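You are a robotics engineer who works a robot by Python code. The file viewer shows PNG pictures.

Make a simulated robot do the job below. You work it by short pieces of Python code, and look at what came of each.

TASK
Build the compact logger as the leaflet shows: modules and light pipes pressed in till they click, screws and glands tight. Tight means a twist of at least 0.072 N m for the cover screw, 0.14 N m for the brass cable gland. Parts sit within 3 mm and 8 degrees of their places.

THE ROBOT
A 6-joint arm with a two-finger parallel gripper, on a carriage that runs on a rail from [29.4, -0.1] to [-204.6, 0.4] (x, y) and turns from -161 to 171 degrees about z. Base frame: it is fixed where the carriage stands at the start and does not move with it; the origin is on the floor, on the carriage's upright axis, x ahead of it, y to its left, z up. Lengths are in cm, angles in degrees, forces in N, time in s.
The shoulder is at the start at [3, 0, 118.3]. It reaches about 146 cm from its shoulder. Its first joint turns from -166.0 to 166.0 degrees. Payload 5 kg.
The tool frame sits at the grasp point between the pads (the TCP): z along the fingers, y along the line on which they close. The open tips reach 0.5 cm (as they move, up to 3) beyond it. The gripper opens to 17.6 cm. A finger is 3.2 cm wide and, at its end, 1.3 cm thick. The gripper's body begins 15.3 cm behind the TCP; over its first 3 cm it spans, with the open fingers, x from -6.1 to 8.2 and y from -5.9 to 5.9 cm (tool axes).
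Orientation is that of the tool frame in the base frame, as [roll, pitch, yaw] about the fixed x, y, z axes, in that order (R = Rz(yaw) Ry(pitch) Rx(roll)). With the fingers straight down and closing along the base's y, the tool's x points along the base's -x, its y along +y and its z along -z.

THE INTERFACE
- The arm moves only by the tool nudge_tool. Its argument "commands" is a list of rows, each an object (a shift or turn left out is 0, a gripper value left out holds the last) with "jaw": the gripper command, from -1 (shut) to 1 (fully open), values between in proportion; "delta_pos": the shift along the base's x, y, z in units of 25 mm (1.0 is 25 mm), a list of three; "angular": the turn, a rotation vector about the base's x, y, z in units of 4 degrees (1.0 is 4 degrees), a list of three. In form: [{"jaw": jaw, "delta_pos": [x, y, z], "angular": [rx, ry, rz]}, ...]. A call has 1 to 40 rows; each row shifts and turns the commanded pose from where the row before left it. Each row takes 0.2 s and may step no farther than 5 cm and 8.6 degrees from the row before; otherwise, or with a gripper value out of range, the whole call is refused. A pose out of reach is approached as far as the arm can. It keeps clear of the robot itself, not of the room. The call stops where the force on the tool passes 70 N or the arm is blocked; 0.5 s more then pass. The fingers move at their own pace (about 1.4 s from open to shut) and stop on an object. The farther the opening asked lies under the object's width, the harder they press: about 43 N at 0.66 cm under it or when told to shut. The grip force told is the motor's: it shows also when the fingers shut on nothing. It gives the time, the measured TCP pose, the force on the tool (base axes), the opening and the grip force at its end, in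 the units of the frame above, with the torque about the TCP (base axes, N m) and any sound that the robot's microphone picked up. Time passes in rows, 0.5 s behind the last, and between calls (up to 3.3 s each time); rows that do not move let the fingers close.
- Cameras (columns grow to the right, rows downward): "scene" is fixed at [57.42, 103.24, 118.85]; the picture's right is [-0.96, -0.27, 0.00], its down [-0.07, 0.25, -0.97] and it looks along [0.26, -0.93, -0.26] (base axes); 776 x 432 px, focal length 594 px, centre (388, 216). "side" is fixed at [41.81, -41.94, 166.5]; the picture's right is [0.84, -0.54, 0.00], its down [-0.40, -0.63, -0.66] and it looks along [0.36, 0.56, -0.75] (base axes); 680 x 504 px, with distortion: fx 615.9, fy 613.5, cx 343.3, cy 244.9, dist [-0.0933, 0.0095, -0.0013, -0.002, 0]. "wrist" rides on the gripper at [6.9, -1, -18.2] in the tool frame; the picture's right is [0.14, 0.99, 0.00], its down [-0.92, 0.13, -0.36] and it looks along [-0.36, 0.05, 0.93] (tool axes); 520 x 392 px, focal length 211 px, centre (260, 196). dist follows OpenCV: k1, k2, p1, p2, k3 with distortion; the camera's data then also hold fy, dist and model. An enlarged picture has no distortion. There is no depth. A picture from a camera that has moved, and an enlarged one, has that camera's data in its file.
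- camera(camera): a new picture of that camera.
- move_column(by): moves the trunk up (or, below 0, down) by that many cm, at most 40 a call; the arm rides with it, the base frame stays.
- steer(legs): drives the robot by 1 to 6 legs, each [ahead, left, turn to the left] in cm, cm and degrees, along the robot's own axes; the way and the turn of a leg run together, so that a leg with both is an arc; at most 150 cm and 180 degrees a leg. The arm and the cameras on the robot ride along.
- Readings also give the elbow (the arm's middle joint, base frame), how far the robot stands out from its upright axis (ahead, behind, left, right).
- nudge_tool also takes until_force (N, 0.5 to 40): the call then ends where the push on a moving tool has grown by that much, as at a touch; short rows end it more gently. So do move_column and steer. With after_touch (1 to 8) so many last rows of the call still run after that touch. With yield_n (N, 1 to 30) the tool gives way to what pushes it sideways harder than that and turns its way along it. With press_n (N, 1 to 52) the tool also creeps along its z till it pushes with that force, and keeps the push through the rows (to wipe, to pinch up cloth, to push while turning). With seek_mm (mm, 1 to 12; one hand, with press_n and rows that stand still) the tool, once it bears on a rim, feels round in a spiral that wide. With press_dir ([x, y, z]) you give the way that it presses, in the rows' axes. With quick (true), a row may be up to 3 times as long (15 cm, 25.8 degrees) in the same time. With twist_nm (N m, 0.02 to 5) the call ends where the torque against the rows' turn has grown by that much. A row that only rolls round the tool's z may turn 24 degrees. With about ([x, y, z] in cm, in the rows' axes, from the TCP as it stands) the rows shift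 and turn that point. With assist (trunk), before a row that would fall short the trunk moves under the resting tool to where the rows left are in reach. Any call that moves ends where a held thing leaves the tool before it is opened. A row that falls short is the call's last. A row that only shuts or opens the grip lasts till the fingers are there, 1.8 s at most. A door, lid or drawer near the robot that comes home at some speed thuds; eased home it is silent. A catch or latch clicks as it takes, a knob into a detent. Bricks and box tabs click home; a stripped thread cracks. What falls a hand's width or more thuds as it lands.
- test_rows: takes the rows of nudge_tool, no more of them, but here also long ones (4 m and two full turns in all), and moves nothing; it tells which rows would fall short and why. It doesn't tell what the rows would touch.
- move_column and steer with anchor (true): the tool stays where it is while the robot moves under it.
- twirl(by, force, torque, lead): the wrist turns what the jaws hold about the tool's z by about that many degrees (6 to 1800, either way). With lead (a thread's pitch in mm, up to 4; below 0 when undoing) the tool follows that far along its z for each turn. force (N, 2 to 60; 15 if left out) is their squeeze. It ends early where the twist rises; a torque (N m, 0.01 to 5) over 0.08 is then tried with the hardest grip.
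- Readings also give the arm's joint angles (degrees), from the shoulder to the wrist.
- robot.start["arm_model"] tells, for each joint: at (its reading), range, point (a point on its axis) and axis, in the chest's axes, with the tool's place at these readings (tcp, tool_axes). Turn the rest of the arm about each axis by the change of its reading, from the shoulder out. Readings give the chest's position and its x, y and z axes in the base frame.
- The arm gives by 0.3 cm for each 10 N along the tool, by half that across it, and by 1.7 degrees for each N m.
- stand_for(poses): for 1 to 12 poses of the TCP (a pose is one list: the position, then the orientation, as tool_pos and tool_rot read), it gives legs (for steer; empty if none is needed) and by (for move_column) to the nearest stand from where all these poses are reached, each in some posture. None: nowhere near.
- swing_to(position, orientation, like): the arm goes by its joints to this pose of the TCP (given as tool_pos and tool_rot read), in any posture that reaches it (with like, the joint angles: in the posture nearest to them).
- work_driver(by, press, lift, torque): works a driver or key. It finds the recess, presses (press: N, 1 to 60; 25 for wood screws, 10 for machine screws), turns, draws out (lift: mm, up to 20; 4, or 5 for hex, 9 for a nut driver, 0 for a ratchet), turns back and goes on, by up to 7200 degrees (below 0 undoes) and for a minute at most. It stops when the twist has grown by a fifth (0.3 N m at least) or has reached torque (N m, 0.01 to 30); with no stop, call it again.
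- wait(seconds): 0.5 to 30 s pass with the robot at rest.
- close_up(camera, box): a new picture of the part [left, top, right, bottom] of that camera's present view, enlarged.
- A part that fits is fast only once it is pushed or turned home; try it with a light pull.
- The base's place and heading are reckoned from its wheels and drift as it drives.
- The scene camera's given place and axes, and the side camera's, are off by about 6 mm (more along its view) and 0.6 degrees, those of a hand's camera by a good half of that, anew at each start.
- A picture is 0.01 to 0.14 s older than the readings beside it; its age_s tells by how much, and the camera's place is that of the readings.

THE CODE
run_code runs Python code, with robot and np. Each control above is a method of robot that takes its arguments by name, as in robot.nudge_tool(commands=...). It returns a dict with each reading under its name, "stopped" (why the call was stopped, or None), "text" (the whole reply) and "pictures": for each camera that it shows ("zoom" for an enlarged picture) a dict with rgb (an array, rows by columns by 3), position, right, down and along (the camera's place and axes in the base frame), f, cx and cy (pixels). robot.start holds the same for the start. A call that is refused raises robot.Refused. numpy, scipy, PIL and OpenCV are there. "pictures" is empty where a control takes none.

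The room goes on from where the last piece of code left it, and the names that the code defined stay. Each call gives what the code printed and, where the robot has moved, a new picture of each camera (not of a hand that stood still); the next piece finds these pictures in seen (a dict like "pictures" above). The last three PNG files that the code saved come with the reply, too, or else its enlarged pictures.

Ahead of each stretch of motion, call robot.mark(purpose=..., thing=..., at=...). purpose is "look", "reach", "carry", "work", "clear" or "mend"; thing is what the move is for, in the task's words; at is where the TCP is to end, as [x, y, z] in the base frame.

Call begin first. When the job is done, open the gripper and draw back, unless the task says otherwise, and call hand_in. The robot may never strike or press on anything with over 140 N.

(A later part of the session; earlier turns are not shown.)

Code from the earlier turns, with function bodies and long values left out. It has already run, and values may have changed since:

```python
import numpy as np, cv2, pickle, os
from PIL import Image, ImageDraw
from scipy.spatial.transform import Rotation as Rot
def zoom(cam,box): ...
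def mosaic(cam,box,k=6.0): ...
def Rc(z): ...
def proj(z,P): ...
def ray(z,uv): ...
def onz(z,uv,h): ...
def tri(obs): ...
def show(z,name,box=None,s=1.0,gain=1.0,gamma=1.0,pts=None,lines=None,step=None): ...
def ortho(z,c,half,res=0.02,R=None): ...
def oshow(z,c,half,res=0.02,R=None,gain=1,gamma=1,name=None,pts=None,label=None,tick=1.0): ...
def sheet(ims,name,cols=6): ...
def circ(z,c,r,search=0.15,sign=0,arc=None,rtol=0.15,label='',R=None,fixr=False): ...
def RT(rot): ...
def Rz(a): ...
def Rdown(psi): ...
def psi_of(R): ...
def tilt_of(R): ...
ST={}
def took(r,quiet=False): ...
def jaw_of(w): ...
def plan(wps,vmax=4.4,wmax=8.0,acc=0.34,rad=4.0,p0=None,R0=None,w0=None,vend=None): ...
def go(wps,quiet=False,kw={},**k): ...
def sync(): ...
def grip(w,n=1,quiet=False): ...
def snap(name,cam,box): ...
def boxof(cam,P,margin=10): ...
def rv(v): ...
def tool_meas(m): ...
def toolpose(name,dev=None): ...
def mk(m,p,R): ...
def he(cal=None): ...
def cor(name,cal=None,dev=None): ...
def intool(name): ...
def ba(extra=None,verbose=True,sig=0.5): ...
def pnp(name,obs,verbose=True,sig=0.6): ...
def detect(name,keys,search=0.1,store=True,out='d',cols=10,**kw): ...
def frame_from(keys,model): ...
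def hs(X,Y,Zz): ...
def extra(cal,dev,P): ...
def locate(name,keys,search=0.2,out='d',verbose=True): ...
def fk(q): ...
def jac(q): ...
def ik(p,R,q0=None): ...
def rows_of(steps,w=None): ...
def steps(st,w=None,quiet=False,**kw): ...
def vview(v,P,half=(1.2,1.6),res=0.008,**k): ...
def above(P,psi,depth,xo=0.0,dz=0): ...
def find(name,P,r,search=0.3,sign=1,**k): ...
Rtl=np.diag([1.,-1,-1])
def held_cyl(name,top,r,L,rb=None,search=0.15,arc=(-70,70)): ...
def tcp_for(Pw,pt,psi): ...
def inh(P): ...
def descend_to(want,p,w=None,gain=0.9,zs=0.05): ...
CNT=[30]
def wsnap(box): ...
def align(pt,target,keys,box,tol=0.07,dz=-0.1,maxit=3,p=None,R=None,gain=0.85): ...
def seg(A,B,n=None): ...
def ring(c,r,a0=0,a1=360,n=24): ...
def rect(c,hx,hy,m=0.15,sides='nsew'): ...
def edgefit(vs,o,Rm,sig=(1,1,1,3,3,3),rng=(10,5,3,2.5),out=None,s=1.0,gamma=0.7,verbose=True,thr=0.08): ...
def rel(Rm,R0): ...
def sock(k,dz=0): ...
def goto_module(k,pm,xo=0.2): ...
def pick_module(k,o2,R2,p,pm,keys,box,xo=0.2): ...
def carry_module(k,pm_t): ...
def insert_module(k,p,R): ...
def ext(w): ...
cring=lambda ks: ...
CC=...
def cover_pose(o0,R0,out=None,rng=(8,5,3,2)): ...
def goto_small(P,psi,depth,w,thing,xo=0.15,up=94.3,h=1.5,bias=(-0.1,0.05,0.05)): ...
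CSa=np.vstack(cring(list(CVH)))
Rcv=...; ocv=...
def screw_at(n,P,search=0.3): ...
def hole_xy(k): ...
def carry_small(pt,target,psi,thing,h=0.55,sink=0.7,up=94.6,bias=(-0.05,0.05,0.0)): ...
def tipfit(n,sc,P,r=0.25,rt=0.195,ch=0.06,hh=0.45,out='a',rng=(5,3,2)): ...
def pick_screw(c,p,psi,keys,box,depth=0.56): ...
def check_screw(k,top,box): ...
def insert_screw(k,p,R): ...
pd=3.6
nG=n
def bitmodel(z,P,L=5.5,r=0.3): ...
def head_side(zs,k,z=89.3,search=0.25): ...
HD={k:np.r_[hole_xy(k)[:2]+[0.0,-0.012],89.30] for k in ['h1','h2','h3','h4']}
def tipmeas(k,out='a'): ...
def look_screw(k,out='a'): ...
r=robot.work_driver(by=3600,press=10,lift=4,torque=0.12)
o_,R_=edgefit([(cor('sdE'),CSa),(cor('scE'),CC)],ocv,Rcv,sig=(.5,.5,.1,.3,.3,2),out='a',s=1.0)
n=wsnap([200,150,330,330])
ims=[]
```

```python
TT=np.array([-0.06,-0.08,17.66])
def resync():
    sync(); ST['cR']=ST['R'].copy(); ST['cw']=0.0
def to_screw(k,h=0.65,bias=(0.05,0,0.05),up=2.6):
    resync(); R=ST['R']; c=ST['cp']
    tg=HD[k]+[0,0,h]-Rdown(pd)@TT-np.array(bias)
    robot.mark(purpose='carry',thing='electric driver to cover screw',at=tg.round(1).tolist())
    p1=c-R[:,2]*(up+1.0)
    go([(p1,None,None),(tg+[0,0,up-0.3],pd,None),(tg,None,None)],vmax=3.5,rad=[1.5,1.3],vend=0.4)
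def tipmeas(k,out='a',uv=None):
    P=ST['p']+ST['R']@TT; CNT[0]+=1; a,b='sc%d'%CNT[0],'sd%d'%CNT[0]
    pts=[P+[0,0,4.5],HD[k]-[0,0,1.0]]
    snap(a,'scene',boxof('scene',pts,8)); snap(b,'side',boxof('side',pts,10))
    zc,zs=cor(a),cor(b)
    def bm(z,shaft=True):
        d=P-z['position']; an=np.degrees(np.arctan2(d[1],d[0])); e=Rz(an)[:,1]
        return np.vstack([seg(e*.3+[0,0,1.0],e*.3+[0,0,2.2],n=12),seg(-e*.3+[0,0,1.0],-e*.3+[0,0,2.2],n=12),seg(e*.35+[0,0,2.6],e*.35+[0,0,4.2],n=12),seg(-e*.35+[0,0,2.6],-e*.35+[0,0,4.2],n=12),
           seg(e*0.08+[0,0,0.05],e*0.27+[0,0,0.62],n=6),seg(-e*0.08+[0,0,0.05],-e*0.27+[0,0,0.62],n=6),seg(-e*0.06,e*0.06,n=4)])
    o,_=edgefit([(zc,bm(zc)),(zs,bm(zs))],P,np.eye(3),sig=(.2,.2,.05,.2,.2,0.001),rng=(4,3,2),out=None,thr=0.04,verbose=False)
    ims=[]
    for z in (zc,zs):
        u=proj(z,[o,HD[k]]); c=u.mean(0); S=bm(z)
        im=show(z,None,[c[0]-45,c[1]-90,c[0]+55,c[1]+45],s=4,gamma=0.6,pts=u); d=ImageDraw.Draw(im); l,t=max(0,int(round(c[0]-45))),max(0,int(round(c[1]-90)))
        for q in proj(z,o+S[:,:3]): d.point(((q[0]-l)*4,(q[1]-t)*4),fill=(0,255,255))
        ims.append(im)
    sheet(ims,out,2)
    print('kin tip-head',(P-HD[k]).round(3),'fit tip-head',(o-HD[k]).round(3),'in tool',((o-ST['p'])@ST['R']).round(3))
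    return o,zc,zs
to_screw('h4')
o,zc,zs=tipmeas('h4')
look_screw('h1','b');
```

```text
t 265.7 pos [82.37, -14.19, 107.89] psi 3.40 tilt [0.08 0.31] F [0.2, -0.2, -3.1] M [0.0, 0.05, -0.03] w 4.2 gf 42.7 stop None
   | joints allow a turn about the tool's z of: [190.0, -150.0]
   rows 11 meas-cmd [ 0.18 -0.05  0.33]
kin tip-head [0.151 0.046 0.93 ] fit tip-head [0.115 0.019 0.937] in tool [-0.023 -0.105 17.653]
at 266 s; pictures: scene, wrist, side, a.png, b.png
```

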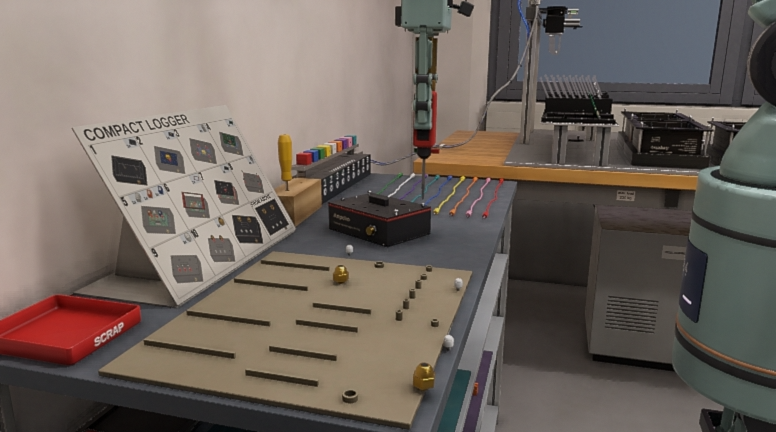

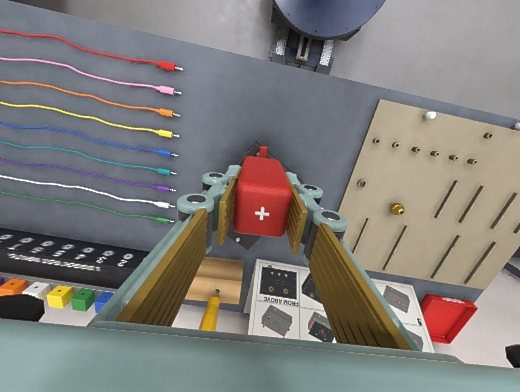

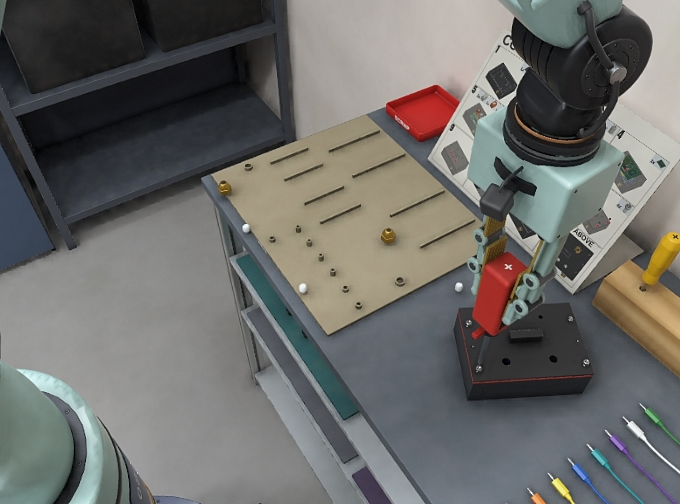

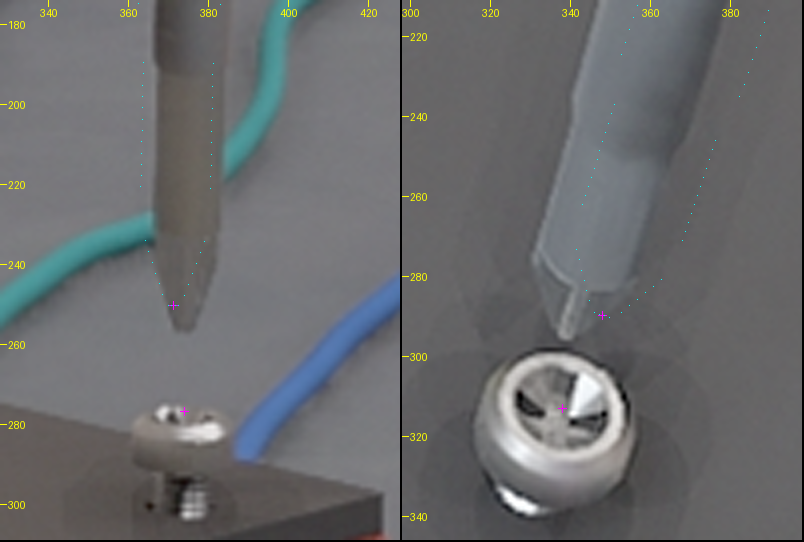

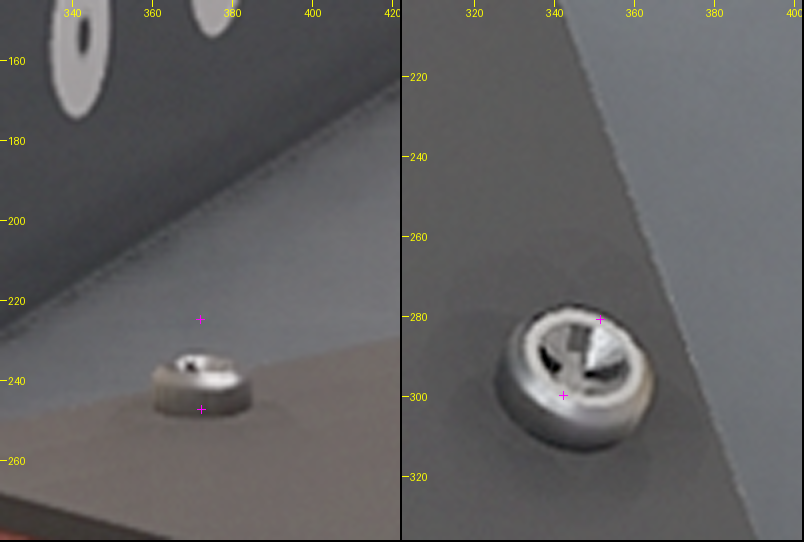

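```python
T2,e=tri([(zc,(374,256.5)),(zs,(339,295))]); print(T2,e,T2-HD['h4'],(T2-ST['p'])@ST['R'])
H_,e=tri([(zc,(374,278)),(zs,(336.5,311.5))]); print(H_,e,T2-H_)
```

```text
[ 82.28530177 -14.11430069  90.03804183] [0.026452510066515226, 0.02645251006653641] [-0.02405775  0.10359118  0.73804183] [ 0.1112171  -0.01288322 17.85196851]
[ 82.30760612 -14.15735361  89.27704369] [0.005098858964267116, 0.005098858964267353] [-0.02230435  0.04305292  0.76099813]
at 266 s; pictures: none, as the robot has not moved
```

```python
robot.mark(purpose='work',thing='cover screw',at=(ST['p']-[0,0,1.5]).round(1).tolist())
r=robot.work_driver(by=3600,press=14,lift=4,torque=0.12); took(r)
look_screw('h4');
```

```text
t 291.6 pos [78.79, -12.67, 106.1] psi 4.55 tilt [10.13 -4.43] F [-1.3, 0.4, -3.8] M [0.04, 0.01, -0.01] w 4.2 gf 42.3 stop the twist has grown
   | heard: click | turned: 0.0 | stopped: the twist has grown
at 292 s; pictures: scene, wrist, side, a.png
```

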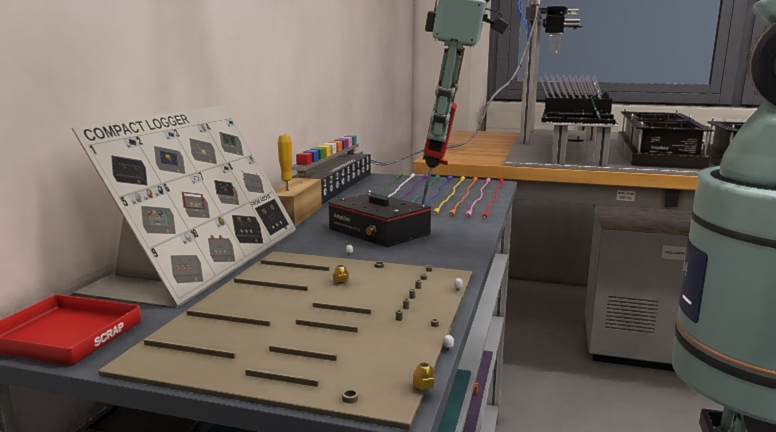

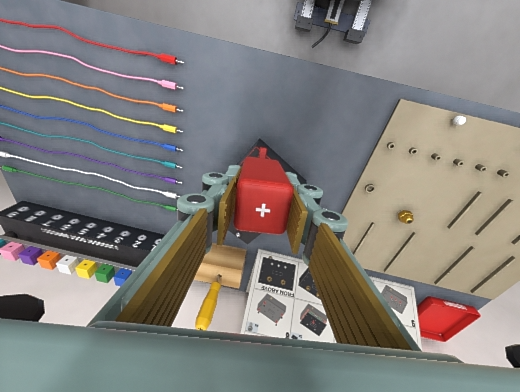

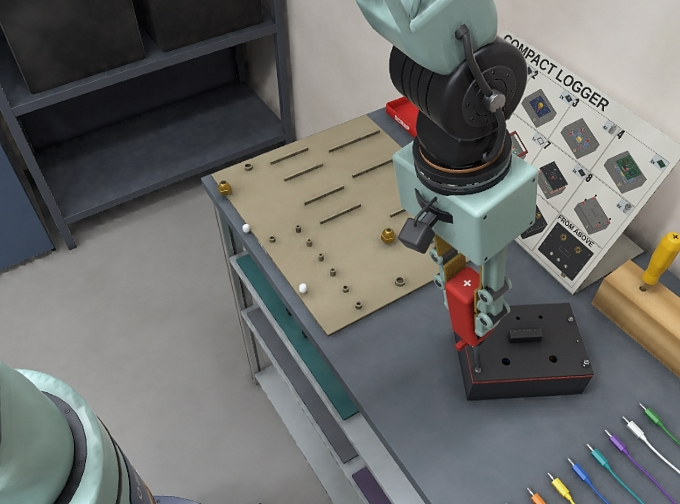

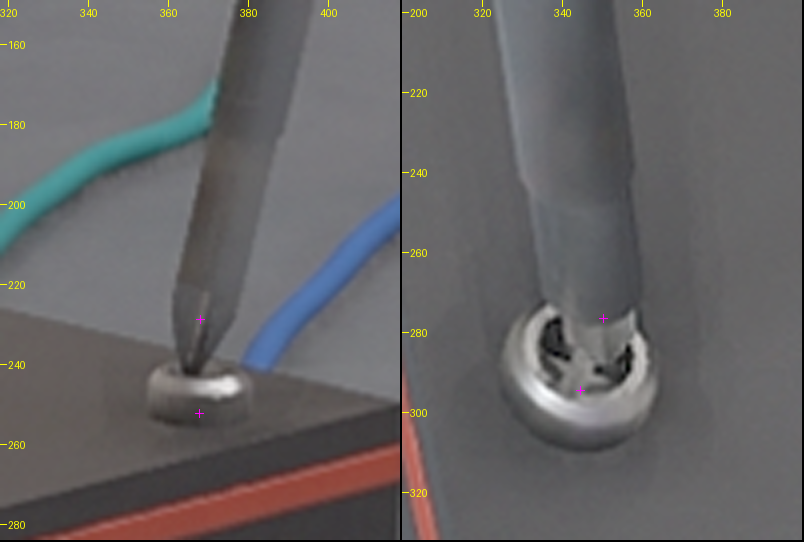

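```python
def drv_now(tipw=None,L=9.0,out='b'):
    """axis of the bit from the fixed cameras"""
    P=ST['p']+ST['R']@TT if tipw is None else np.array(tipw); ax=-ST['R'][:,2]
    CNT[0]+=1; a,b='sc%d'%CNT[0],'sd%d'%CNT[0]; pts=[P+ax*24,P-[0,0,1.5]]
    snap(a,'scene',boxof('scene',pts,14)); snap(b,'side',boxof('side',pts,22))
    return cor(a),cor(b),P,ax
zc,zs,P,ax=drv_now()
n=wsnap([200,150,330,330])
ims=[oshow(intool(nn),np.array([0.1,0,-4.25]),(4.0,2.6),0.014,R=Rtl,gamma=0.8) for nn in (nG,n)]
sheet(ims,'b',2)
sheet([show(z,None,s=1.0,gamma=0.7,pts=proj(z,[P,P+ax*8.6,P+ax*21.9])) for z in (zc,zs)],'a',2)
print(P)
```

```text
[ 81.97842238 -14.10850718  88.789591  ]
at 292 s; pictures: b.png, a.png
```

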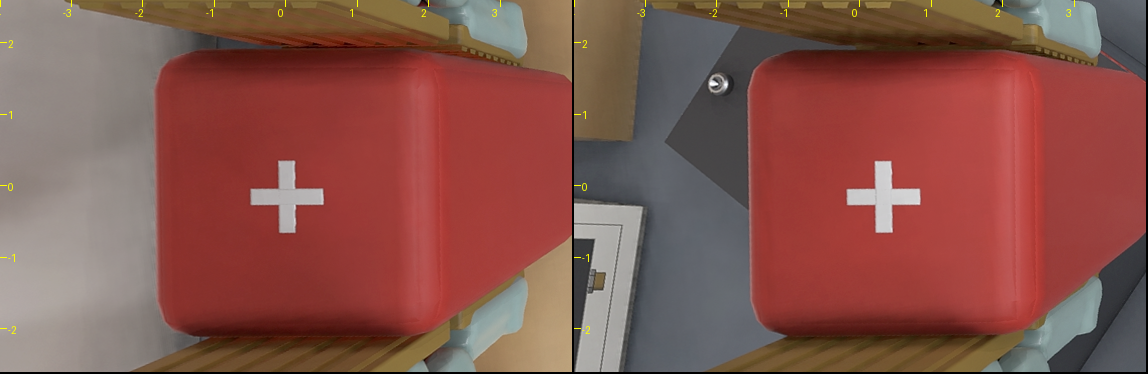

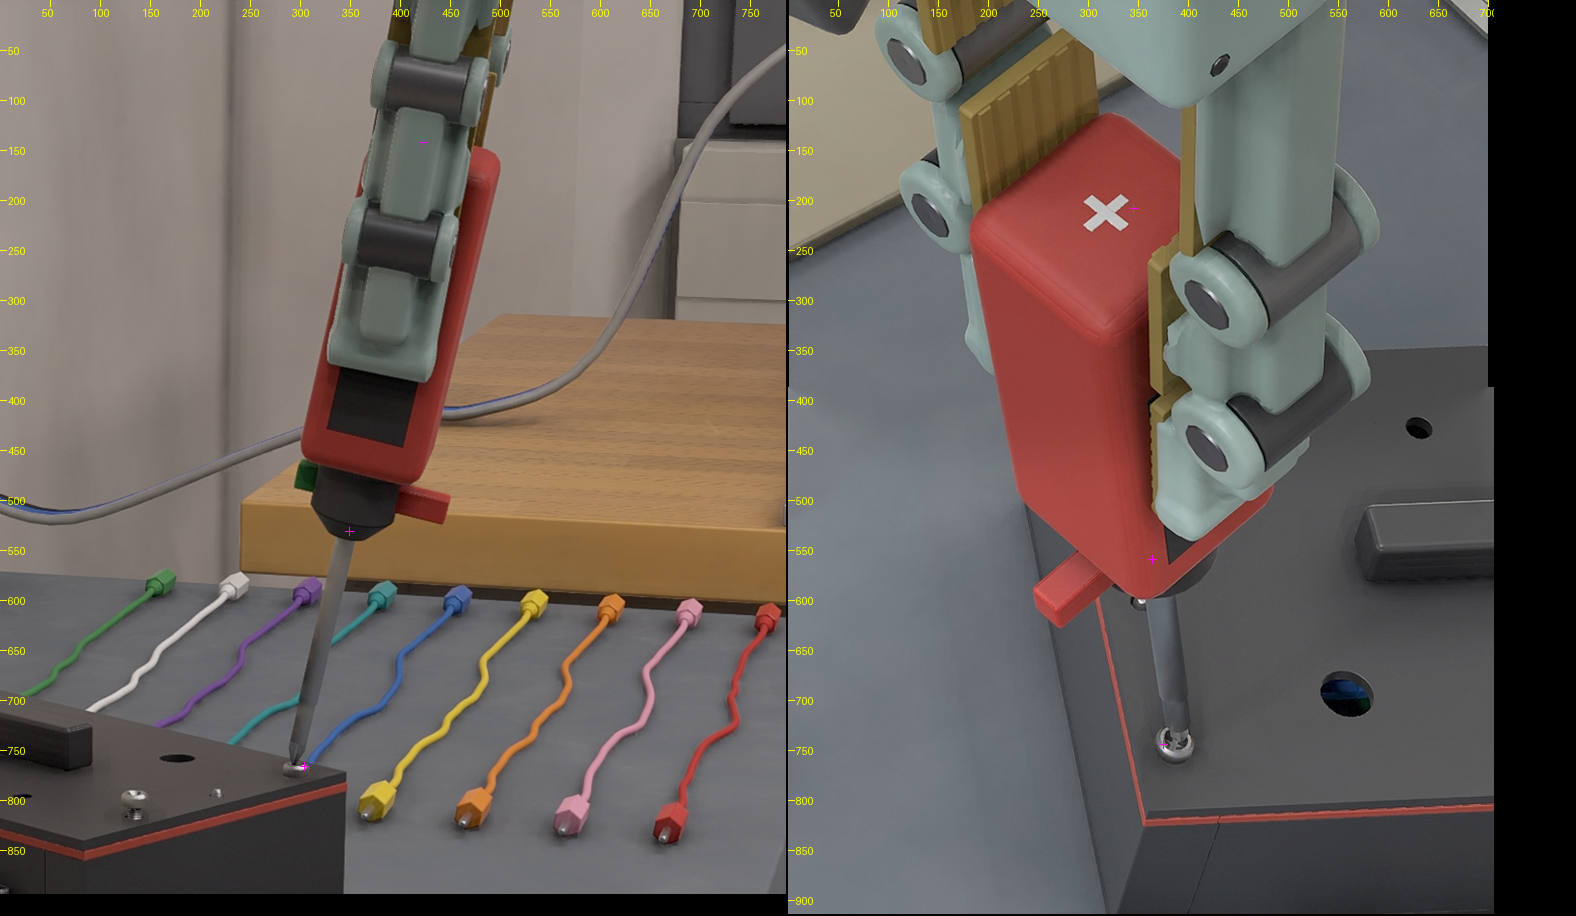

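```python
def bitS(z,P,Rd,L=8.0):
    d=Rd.T@(P-z['position']); an=np.degrees(np.arctan2(d[1],d[0])); e=Rz(an)[:,1]
    return np.vstack([seg(e*.3+[0,0,1.0],e*.3+[0,0,2.2],n=12),seg(-e*.3+[0,0,1.0],-e*.3+[0,0,2.2],n=12),seg(e*.35+[0,0,2.6],e*.35+[0,0,L],n=40),seg(-e*.35+[0,0,2.6],-e*.35+[0,0,L],n=40)])
top,e=tri([(zs,(316,213)),(cor(n),proj(intool(n),np.array([0.44,0.15,-4.25])))]); print('top',top,e)
print(Rtl)
tipw=np.array([82.31,-14.16,88.72])
a_=(top-tipw); print(np.linalg.norm(a_)); a_/=np.linalg.norm(a_)
Rd=Rot.align_vectors([a_],[[0,0,1]])[0].as_matrix()
o,Rd2=edgefit([(zc,bitS(zc,tipw,Rd)),(zs,bitS(zs,tipw,Rd,5.5))],tipw,Rd,sig=(.2,.2,.001,2,2,0.001),rng=(4,3,2),out='a',s=3,thr=0.04)
p,R=toolpose(n)
print('tip',o,'axis in tool',np.degrees(-Rd2[:,2]@R).round(2),'by top',np.degrees(-a_@R).round(2),'tip in tool',((o-p)@R).round(3),((o-ST['p'])@ST['R']).round(3),'top in tool',((top-p)@R).round(3))
```

```text
top [ 77.55007053 -12.18561157 110.22575436] [0.023136242573652082, 0.023136242573639648]
[[ 1.  0.  0.]
 [ 0. -1.  0.]
 [ 0.  0. -1.]]
22.114533882626347
edgefit dx [ 0.106 -0.037 -0.     0.109 -0.007  0.   ] [(104, 0.48), (82, 0.49)]
tip [ 82.4131226  -14.19573803  88.74610541] axis in tool [-2.13 -0.72 57.25] by top [-2.11 -0.82 57.25] tip in tool [-0.525 -0.21  17.891] [-0.472 -0.194 17.786] top in tool [ 0.392  0.154 -4.202]
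at 292 s; pictures: a.png
```

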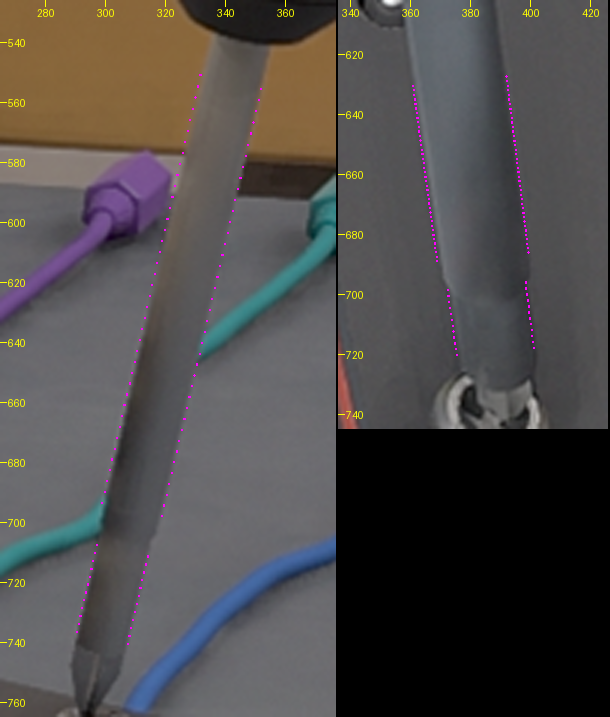

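```python
TT=np.array([-0.48,-0.1,17.72]); axT=np.array([np.radians(-2.1),np.radians(-0.3),1.0]); axT/=np.linalg.norm(axT)
def Rdrv(psi=pd): return Rdown(psi)@Rot.align_vectors([[0,0,1]],[axT])[0].as_matrix()
def to_screw(k,h=0.55,bias=(0.05,0,0.1),up=2.6,rs=True):
    if rs: resync()
    R=ST['cR']; c=ST['cp']
    tg=HD[k]+[0,0,h]-Rdrv()@TT-np.array(bias)
    robot.mark(purpose='carry',thing='electric driver to cover screw',at=tg.round(1).tolist())
    p1=c-(R@axT)*(up+0.9)
    go([(p1,None,None),(tg+[0,0,up-0.3],Rdrv(),None),(tg,None,None)],vmax=3.5,rad=[1.5,1.3],vend=0.4)
def tipview(k,out='a'):
    P=ST['p']+ST['R']@TT; CNT[0]+=1; a,b='sc%d'%CNT[0],'sd%d'%CNT[0]
    pts=[P+[0,0,4.5],HD[k]-[0,0,1.0]]
    snap(a,'scene',boxof('scene',pts,8)); snap(b,'side',boxof('side',pts,10))
    zc,zs=cor(a),cor(b); ims=[]
    for z in (zc,zs):
        u=proj(z,[P,HD[k]]); c=u.mean(0)
        ims.append(show(z,None,[c[0]-35,c[1]-50,c[0]+40,c[1]+35],s=8,gamma=0.6,step=10))
        print(u.round(1).tolist())
    sheet(ims,out,2); print('kin tip-head',(P-HD[k]).round(3))
    return zc,zs
to_screw('h3')
zc,zs=tipview('h3')
look_screw('h4','b');
```

```text
t 293.7 pos [86.29, -7.07, 107.44] psi 3.70 tilt [-2.21  0.06] F [0.6, 0.2, -4.2] M [0.03, -0.03, -0.02] w 4.2 gf 42.3 stop None
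   | joints allow a turn about the tool's z of: [180.0, -160.0]
   rows 9 meas-cmd [-0.03  0.14 -0.04]
[[372.2, 258.5], [369.7, 269.6]]
[[342.3, 295.5], [345.9, 306.0]]
kin tip-head [-0.109  0.107  0.414]
at 294 s; pictures: scene, wrist, side, a.png, b.png
```

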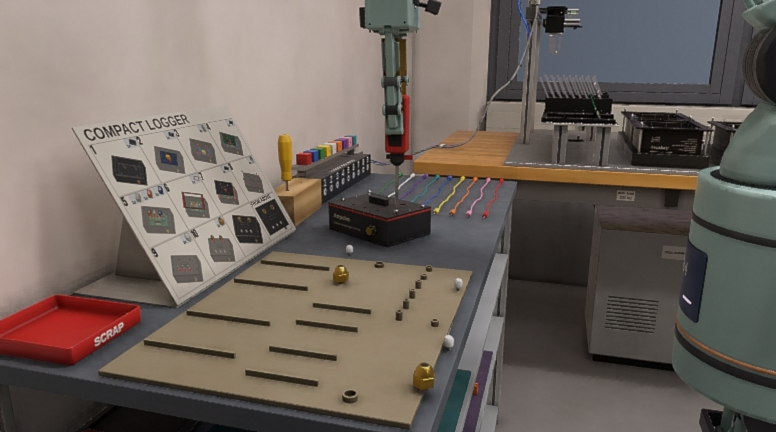

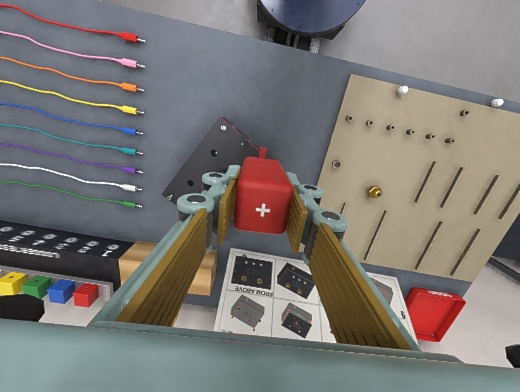

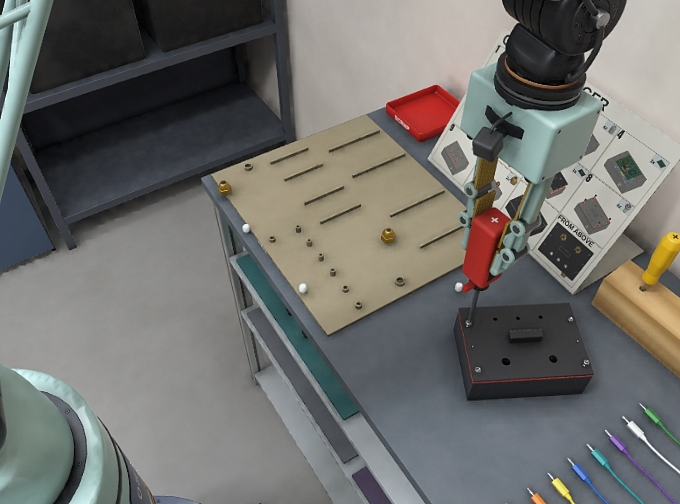

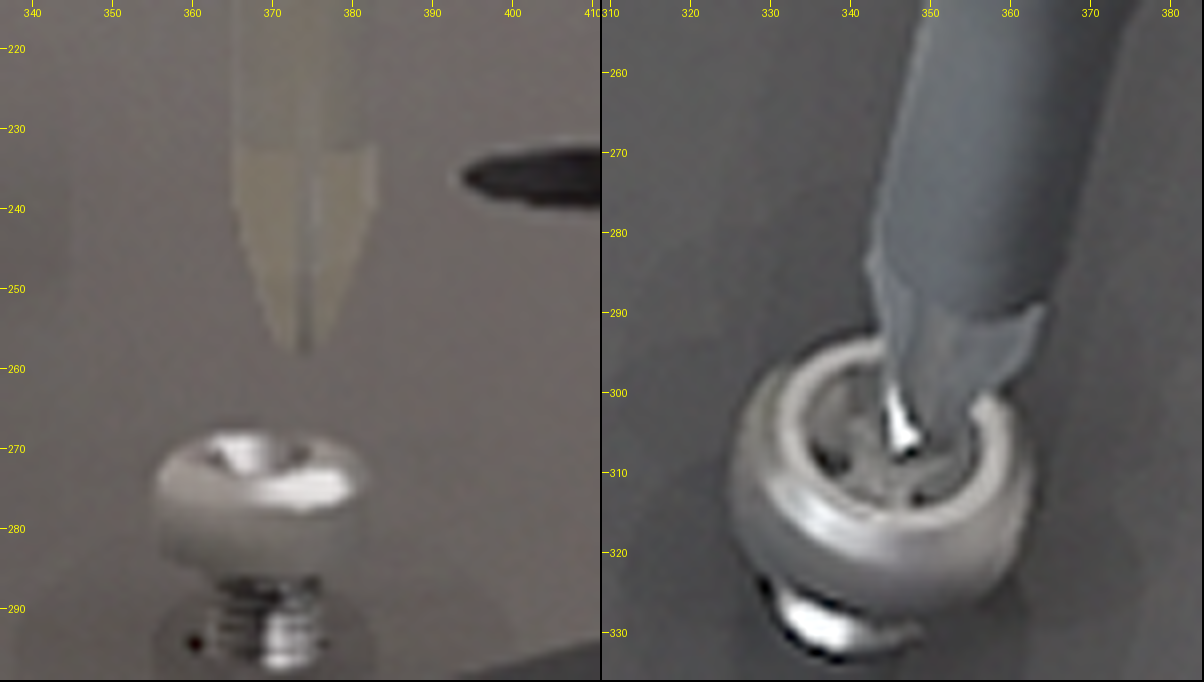

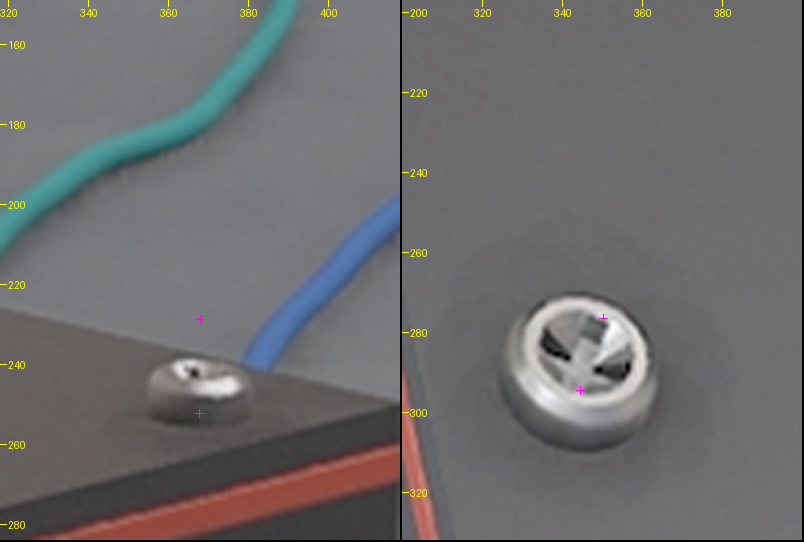

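```python
T2,e=tri([(zc,(374,258)),(zs,(350.3,303.5))]); print(T2,e,T2-HD['h3'],(T2-ST['p'])@ST['R'])
H_,e=tri([(zc,(368.6,270.5)),(zs,(345.5,305))]); print(H_,e,T2-H_)
```

```text
[86.11514944 -7.39869123 89.66918321] [0.013795117994651279, 0.01379511799463692] [-0.08570578 -0.17052218  0.36918321] [-0.48662966 -0.3787329  17.7640168 ]
[86.22743311 -7.18851247 89.27655527] [0.0020950575421523044, 0.0020950575421374816] [-0.11228367 -0.21017876  0.39262795]
at 294 s; pictures: none, as the robot has not moved
```

```python
d=H_-T2; d[2]=0
robot.mark(purpose='carry',thing='electric driver to cover screw',at=(ST['p']+d).round(1).tolist())
steps([d*0.45,d*0.3])
zc,zs=tipview('h3')
```

```text
t 294.6 pos [86.33, -6.92, 107.57] psi 3.70 tilt [-2.2  -0.04] F [-0.1, 0.1, -2.1] M [-0.02, 0.01, 0.0] w 4.2 gf 42.2 stop None
   | joints allow a turn about the tool's z of: [180.0, -160.0]
   meas-cmd [-0.07  0.13  0.09]
[[370.0, 261.4], [369.7, 275.6]]
[[341.2, 294.3], [345.7, 311.8]]
kin tip-head [-0.067  0.226  0.544]
at 295 s; pictures: scene, wrist, side, a.png
```

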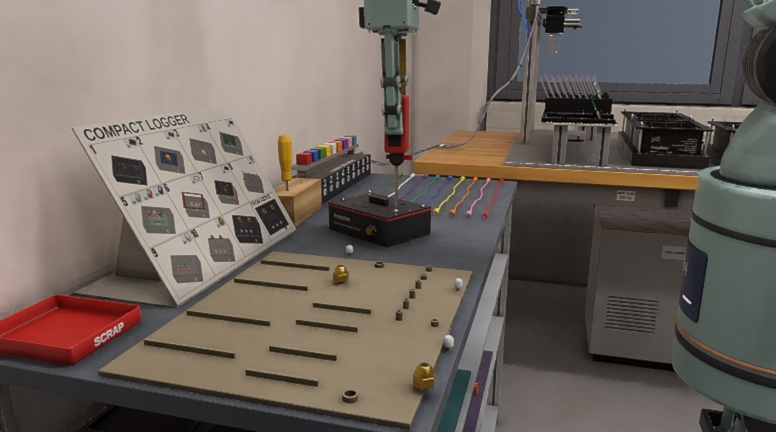

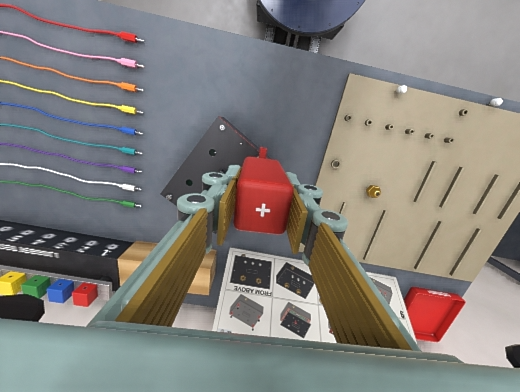

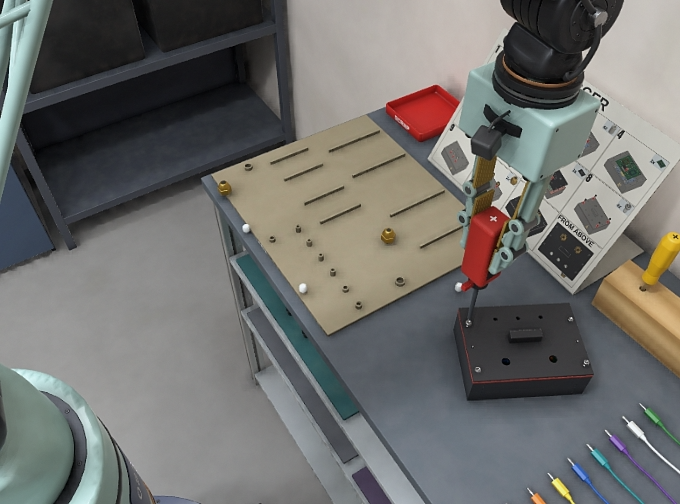

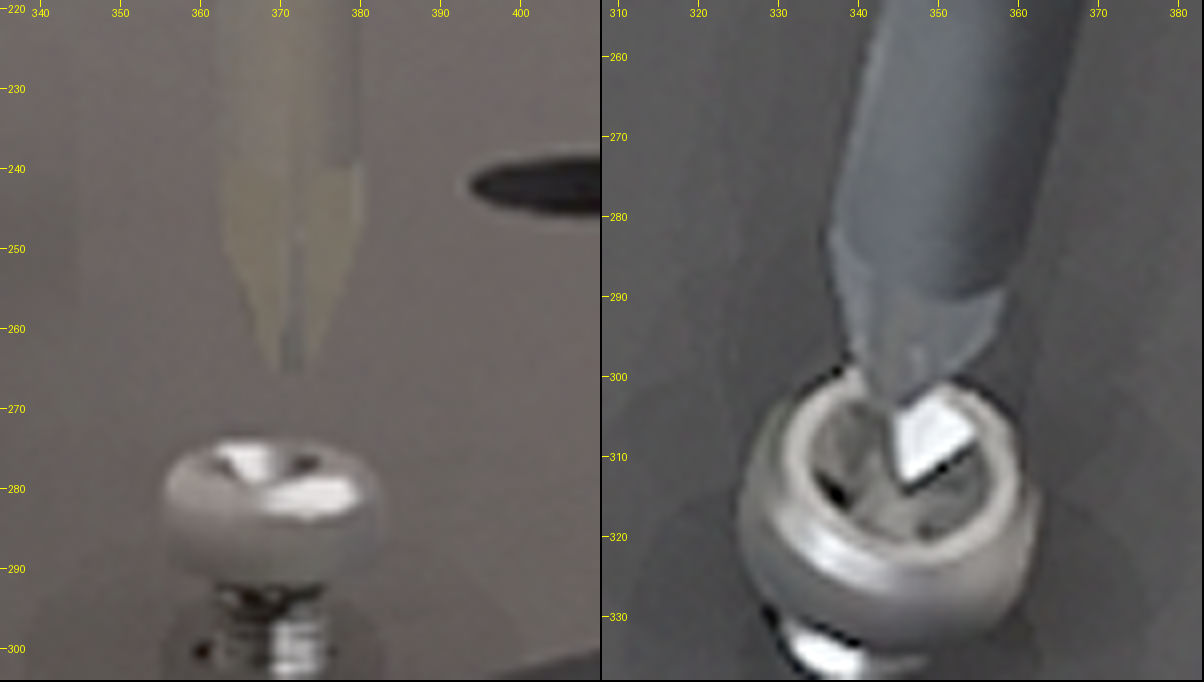

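```python
T2,e=tri([(zc,(371.4,265.5)),(zs,(344.5,302.5))]); H_,e2=tri([(zc,(368.9,276.5)),(zs,(345.3,310.8))]); d=H_-T2; print(d,e,e2)
z0=ST['p'][2]
robot.mark(purpose='work',thing='cover screw',at=(ST['p']-[0,0,1.2]).round(1).tolist())
steps([[d[0]*0.3,d[1]*0.3,-0.2],[d[0]*0.3,d[1]*0.3,-0.15],[0,0,-0.12],[0,0,-0.1],[0,0,-0.1],[0,0,-0.1],[0,0,-0.1]],until_force=3)
print('sunk',z0-ST['p'][2])
ims=look_screw('h3',None)
sheet(ims,'a',2)
```

```text
[ 0.08551827 -0.0274322  -0.3920569 ] [0.007496070485179583, 0.007496070485167469] [0.0023883776665258464, 0.0023883776664990744]
t 296.5 pos [86.35, -6.94, 106.9] psi 3.80 tilt [-2.29 -0.25] F [0.6, -3.1, -0.6] M [-1.36, 0.0, 0.01] w 4.2 gf 41.9 stop stopped in row 7: the force on the tool changed by as much as was asked; the commanded pose now lies on the row's line, as far along as the tool got
   | joints allow a turn about the tool's z of: [180.0, -160.0] | stopped in row 7: the force on the tool changed by as much as was asked; the commanded pose now lies on the row's line, as far along as the tool got
   meas-cmd [-0.1   0.13  0.29]
sunk 0.6699999999999875
at 297 s; pictures: scene, wrist, side, a.png
```

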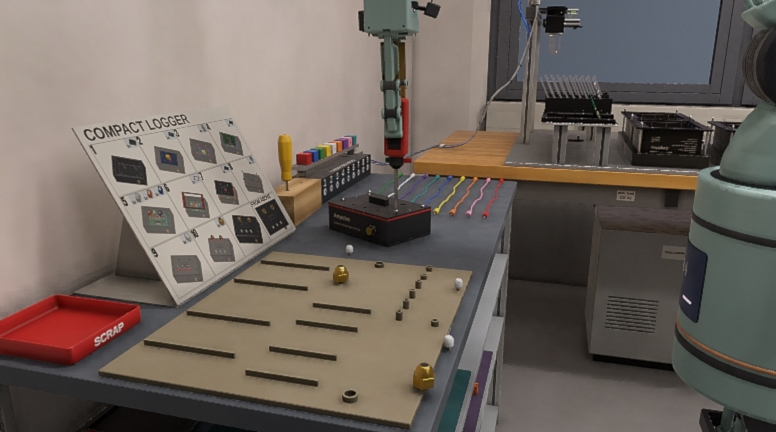

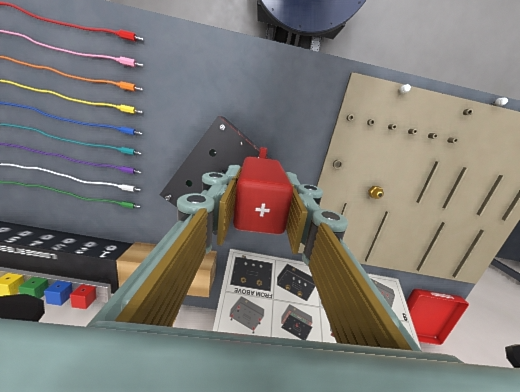

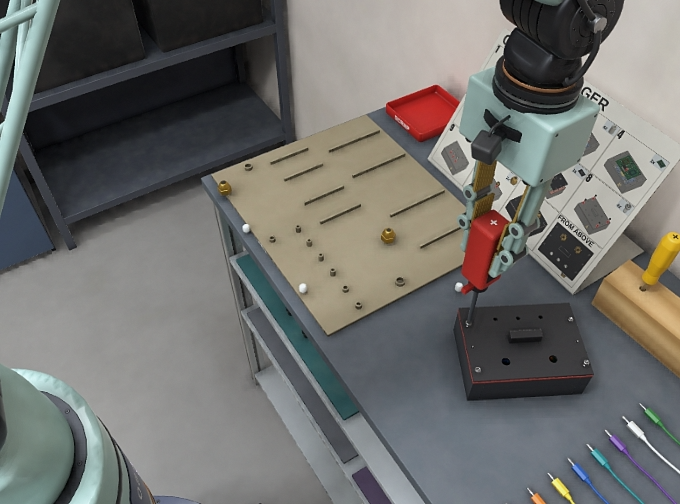

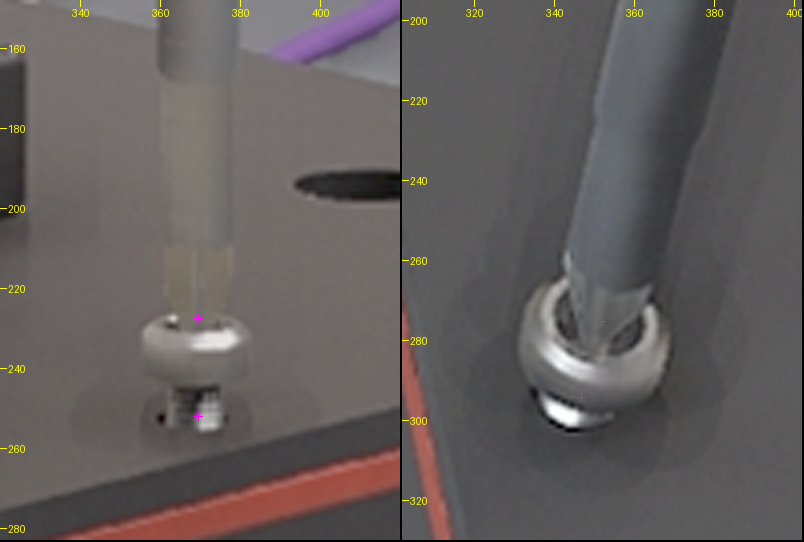

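```python
r=took(robot.wait(seconds=0.5))
zc,zs,P,ax=drv_now()
tipw=np.r_[H_[:2],89.0]
o,Rd2=edgefit([(zc,bitS(zc,tipw,np.eye(3))),(zs,bitS(zs,tipw,np.eye(3),5.0))],tipw,np.eye(3),sig=(.2,.2,.001,2,2,0.001),rng=(4,3,2),out='a',s=3,thr=0.04)
print(o,np.degrees(Rd2[:,2]))
```

```text
t 297.0 pos [86.37, -6.85, 106.86] psi 3.80 tilt [-2.08 -0.34] F [-1.3, 0.0, -1.4] M [-0.84, -0.33, 0.07] w 4.2 gf 42.4 stop None
   | mean force: [-0.14, -0.17, -0.87]
edgefit dx [ 0.026 -0.034  0.    -1.066 -0.513 -0.   ] [(102, 0.5), (95, 0.19)]
[86.24724952 -7.22404252 89.00000002] [-0.51283733  1.0663425  57.28356013]
at 297 s; pictures: scene, wrist, side, a.png
```

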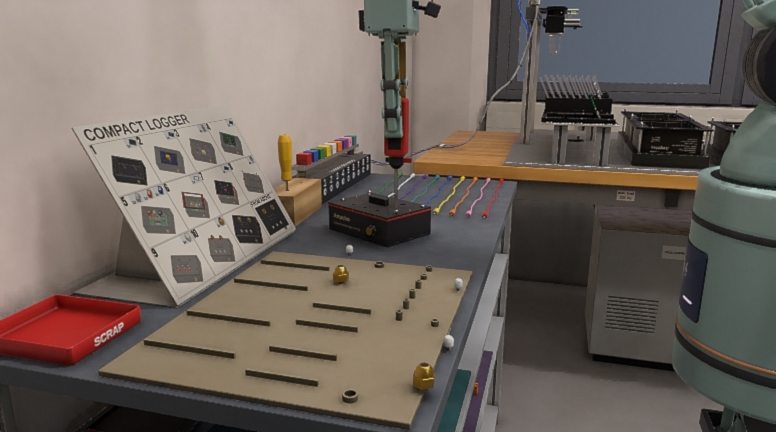

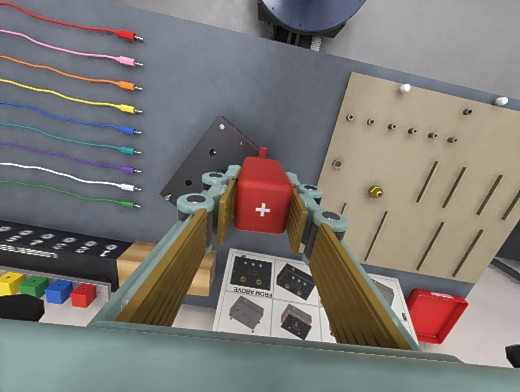

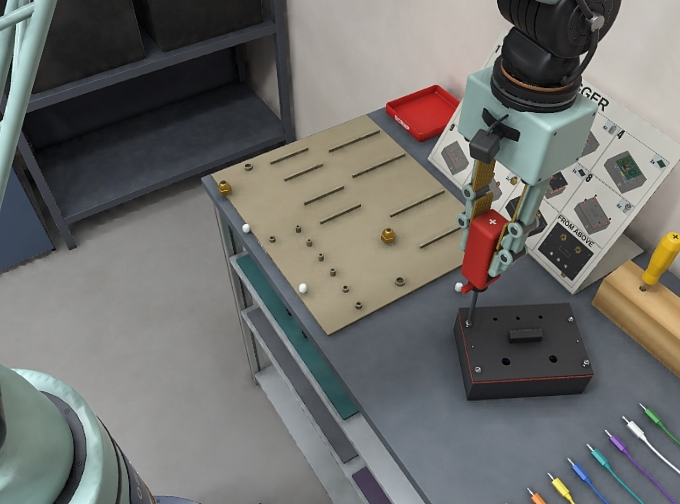

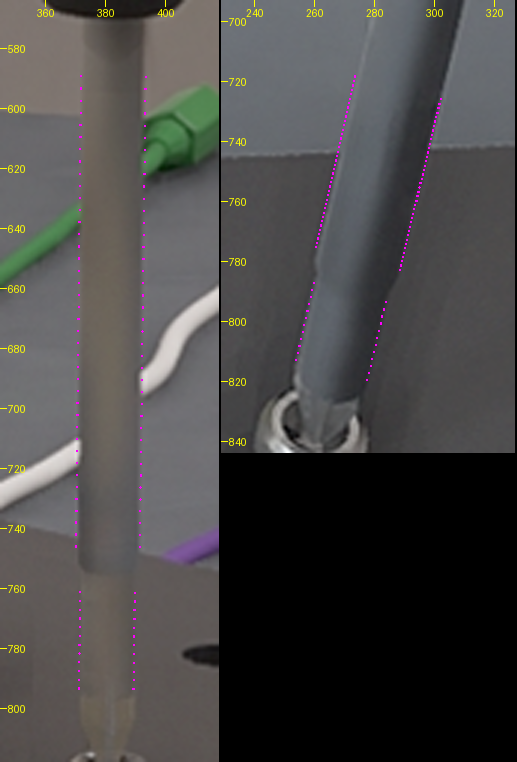

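```python
snap('sdE','side',[445,280,610,400]); snap('scE','scene',[320,175,440,246])
o_,R_=edgefit([(cor('sdE'),CSa),(cor('scE'),CC)],ocv,Rcv,sig=(.5,.5,.3,1,1,2),out='a',s=1.0)
print((o_-ocv).round(3),rel(R_,Rcv).round(2))
n=wsnap([200,150,330,330]); p,R=toolpose(n); print(p,tilt_of(R))
ims=[oshow(intool(nn),np.array([0.1,0,-4.25]),(4.0,2.6),0.014,R=Rtl,gamma=0.8) for nn in (nG,n)]
sheet(ims,'b',2)
```

```text
edgefit dx [-0.023 -0.01  -0.011 -0.016  0.032 -0.199] [(249, 0.25), (310, 0.03)]
[ 0.002  0.026 -0.011] [-0.02  0.03 -0.2 ]
[ 86.36817414  -6.89473557 106.84721485] [-1.99686192 -0.31233077]
at 297 s; pictures: a.png, b.png
```

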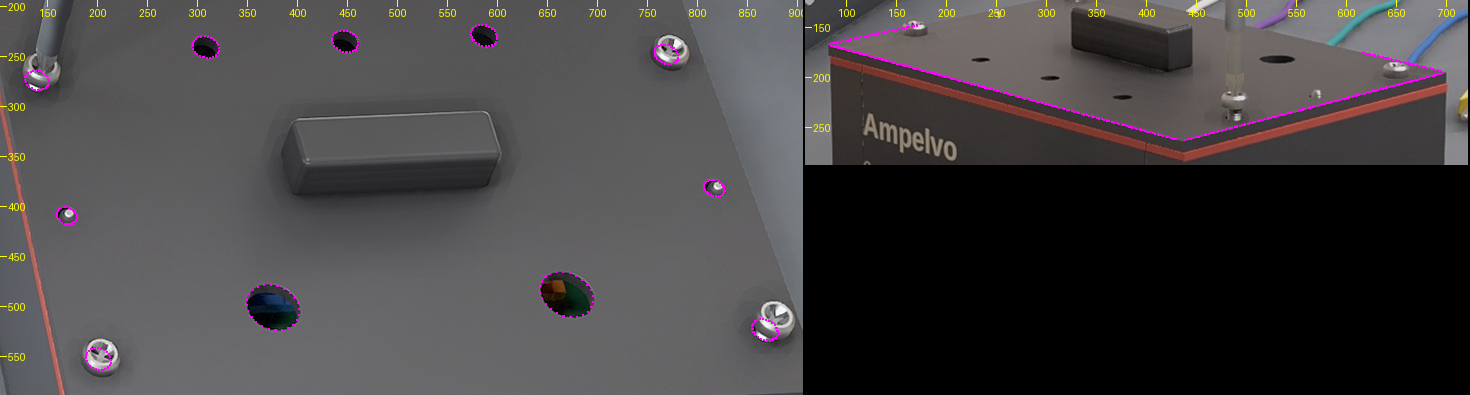

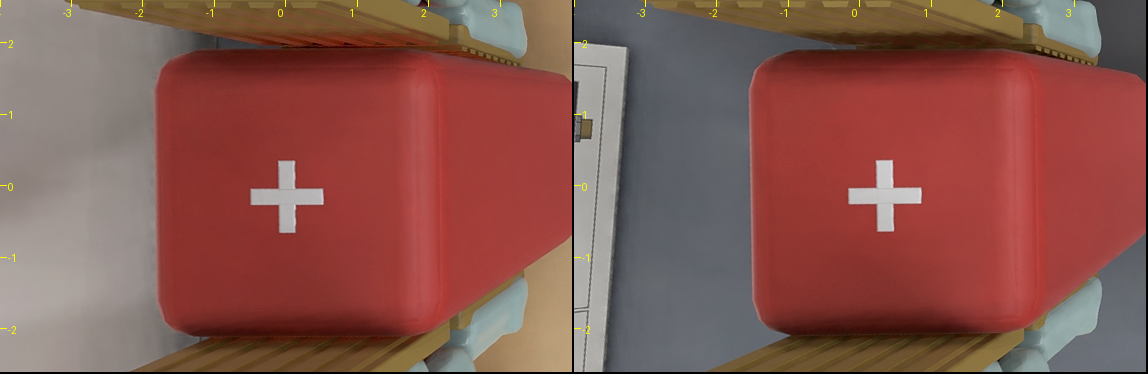

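```python
robot.mark(purpose='work',thing='cover screw',at=(ST['p']-[0,0,0.5]).round(1).tolist())
z1=ST['p'][2]
r=took(robot.nudge_tool(commands=[{'jaw':-1.0}]*15,press_n=12,press_dir=[0,0,-1])); print('sunk',z1-ST['p'][2])
look_screw('h3');
```

```text
t 300.2 pos [86.43, -7.04, 106.7] psi 3.70 tilt [-2.1  -0.04] F [1.0, -0.1, 11.2] M [-0.1, 0.05, 0.01] w 4.2 gf 42.5 stop None
   | mean force: [0.48, -0.65, 7.21] | joints allow a turn about the tool's z of: [180.0, -160.0]
sunk 0.1599999999999966
at 300 s; pictures: scene, wrist, side, a.png
```

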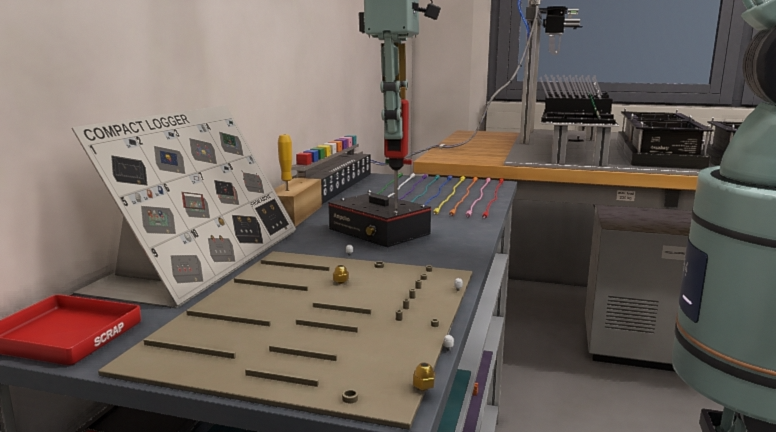

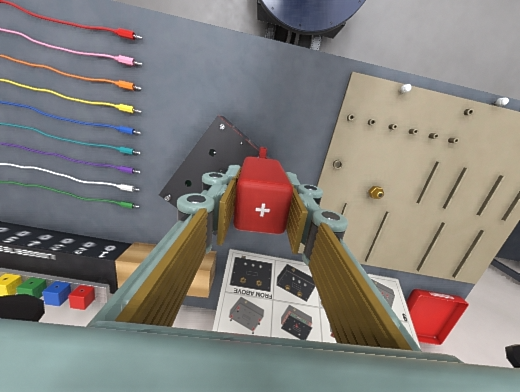

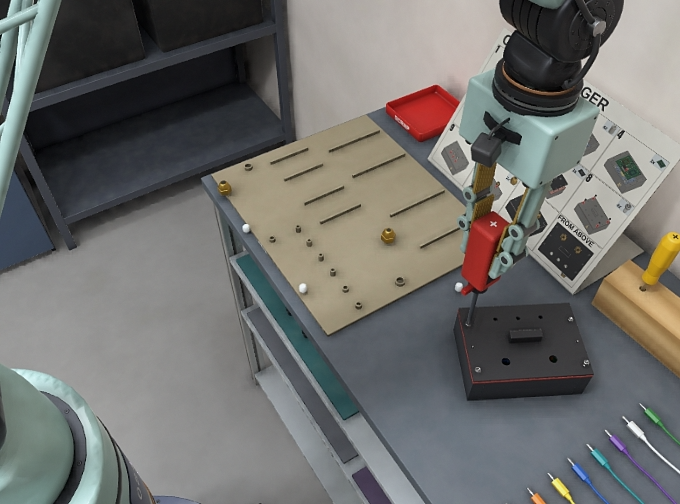

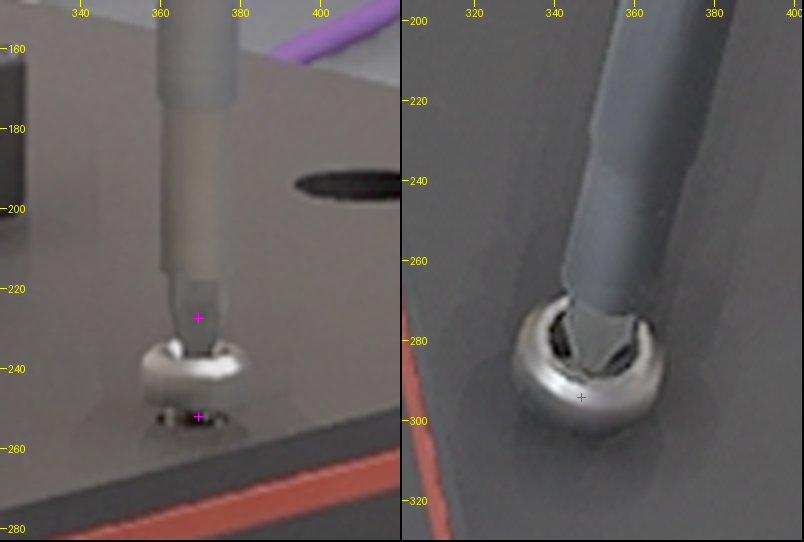

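```python
r=took(robot.nudge_tool(commands=[{'jaw':-1.0}]*15,press_n=12,press_dir=[0,0,-1])); print('sunk',z1-ST['p'][2])
look_screw('h3');
```

```text
t 306.2 pos [86.33, -7.05, 106.42] psi 3.60 tilt [-1.99 -0.23] F [0.0, -0.1, 13.9] M [-0.13, -0.04, 0.09] w 4.2 gf 42.8 stop None
   | mean force: [0.4, -0.34, 8.2] | joints allow a turn about the tool's z of: [180.0, -160.0]
sunk 0.4399999999999977
at 306 s; pictures: scene, wrist, side, a.png
```

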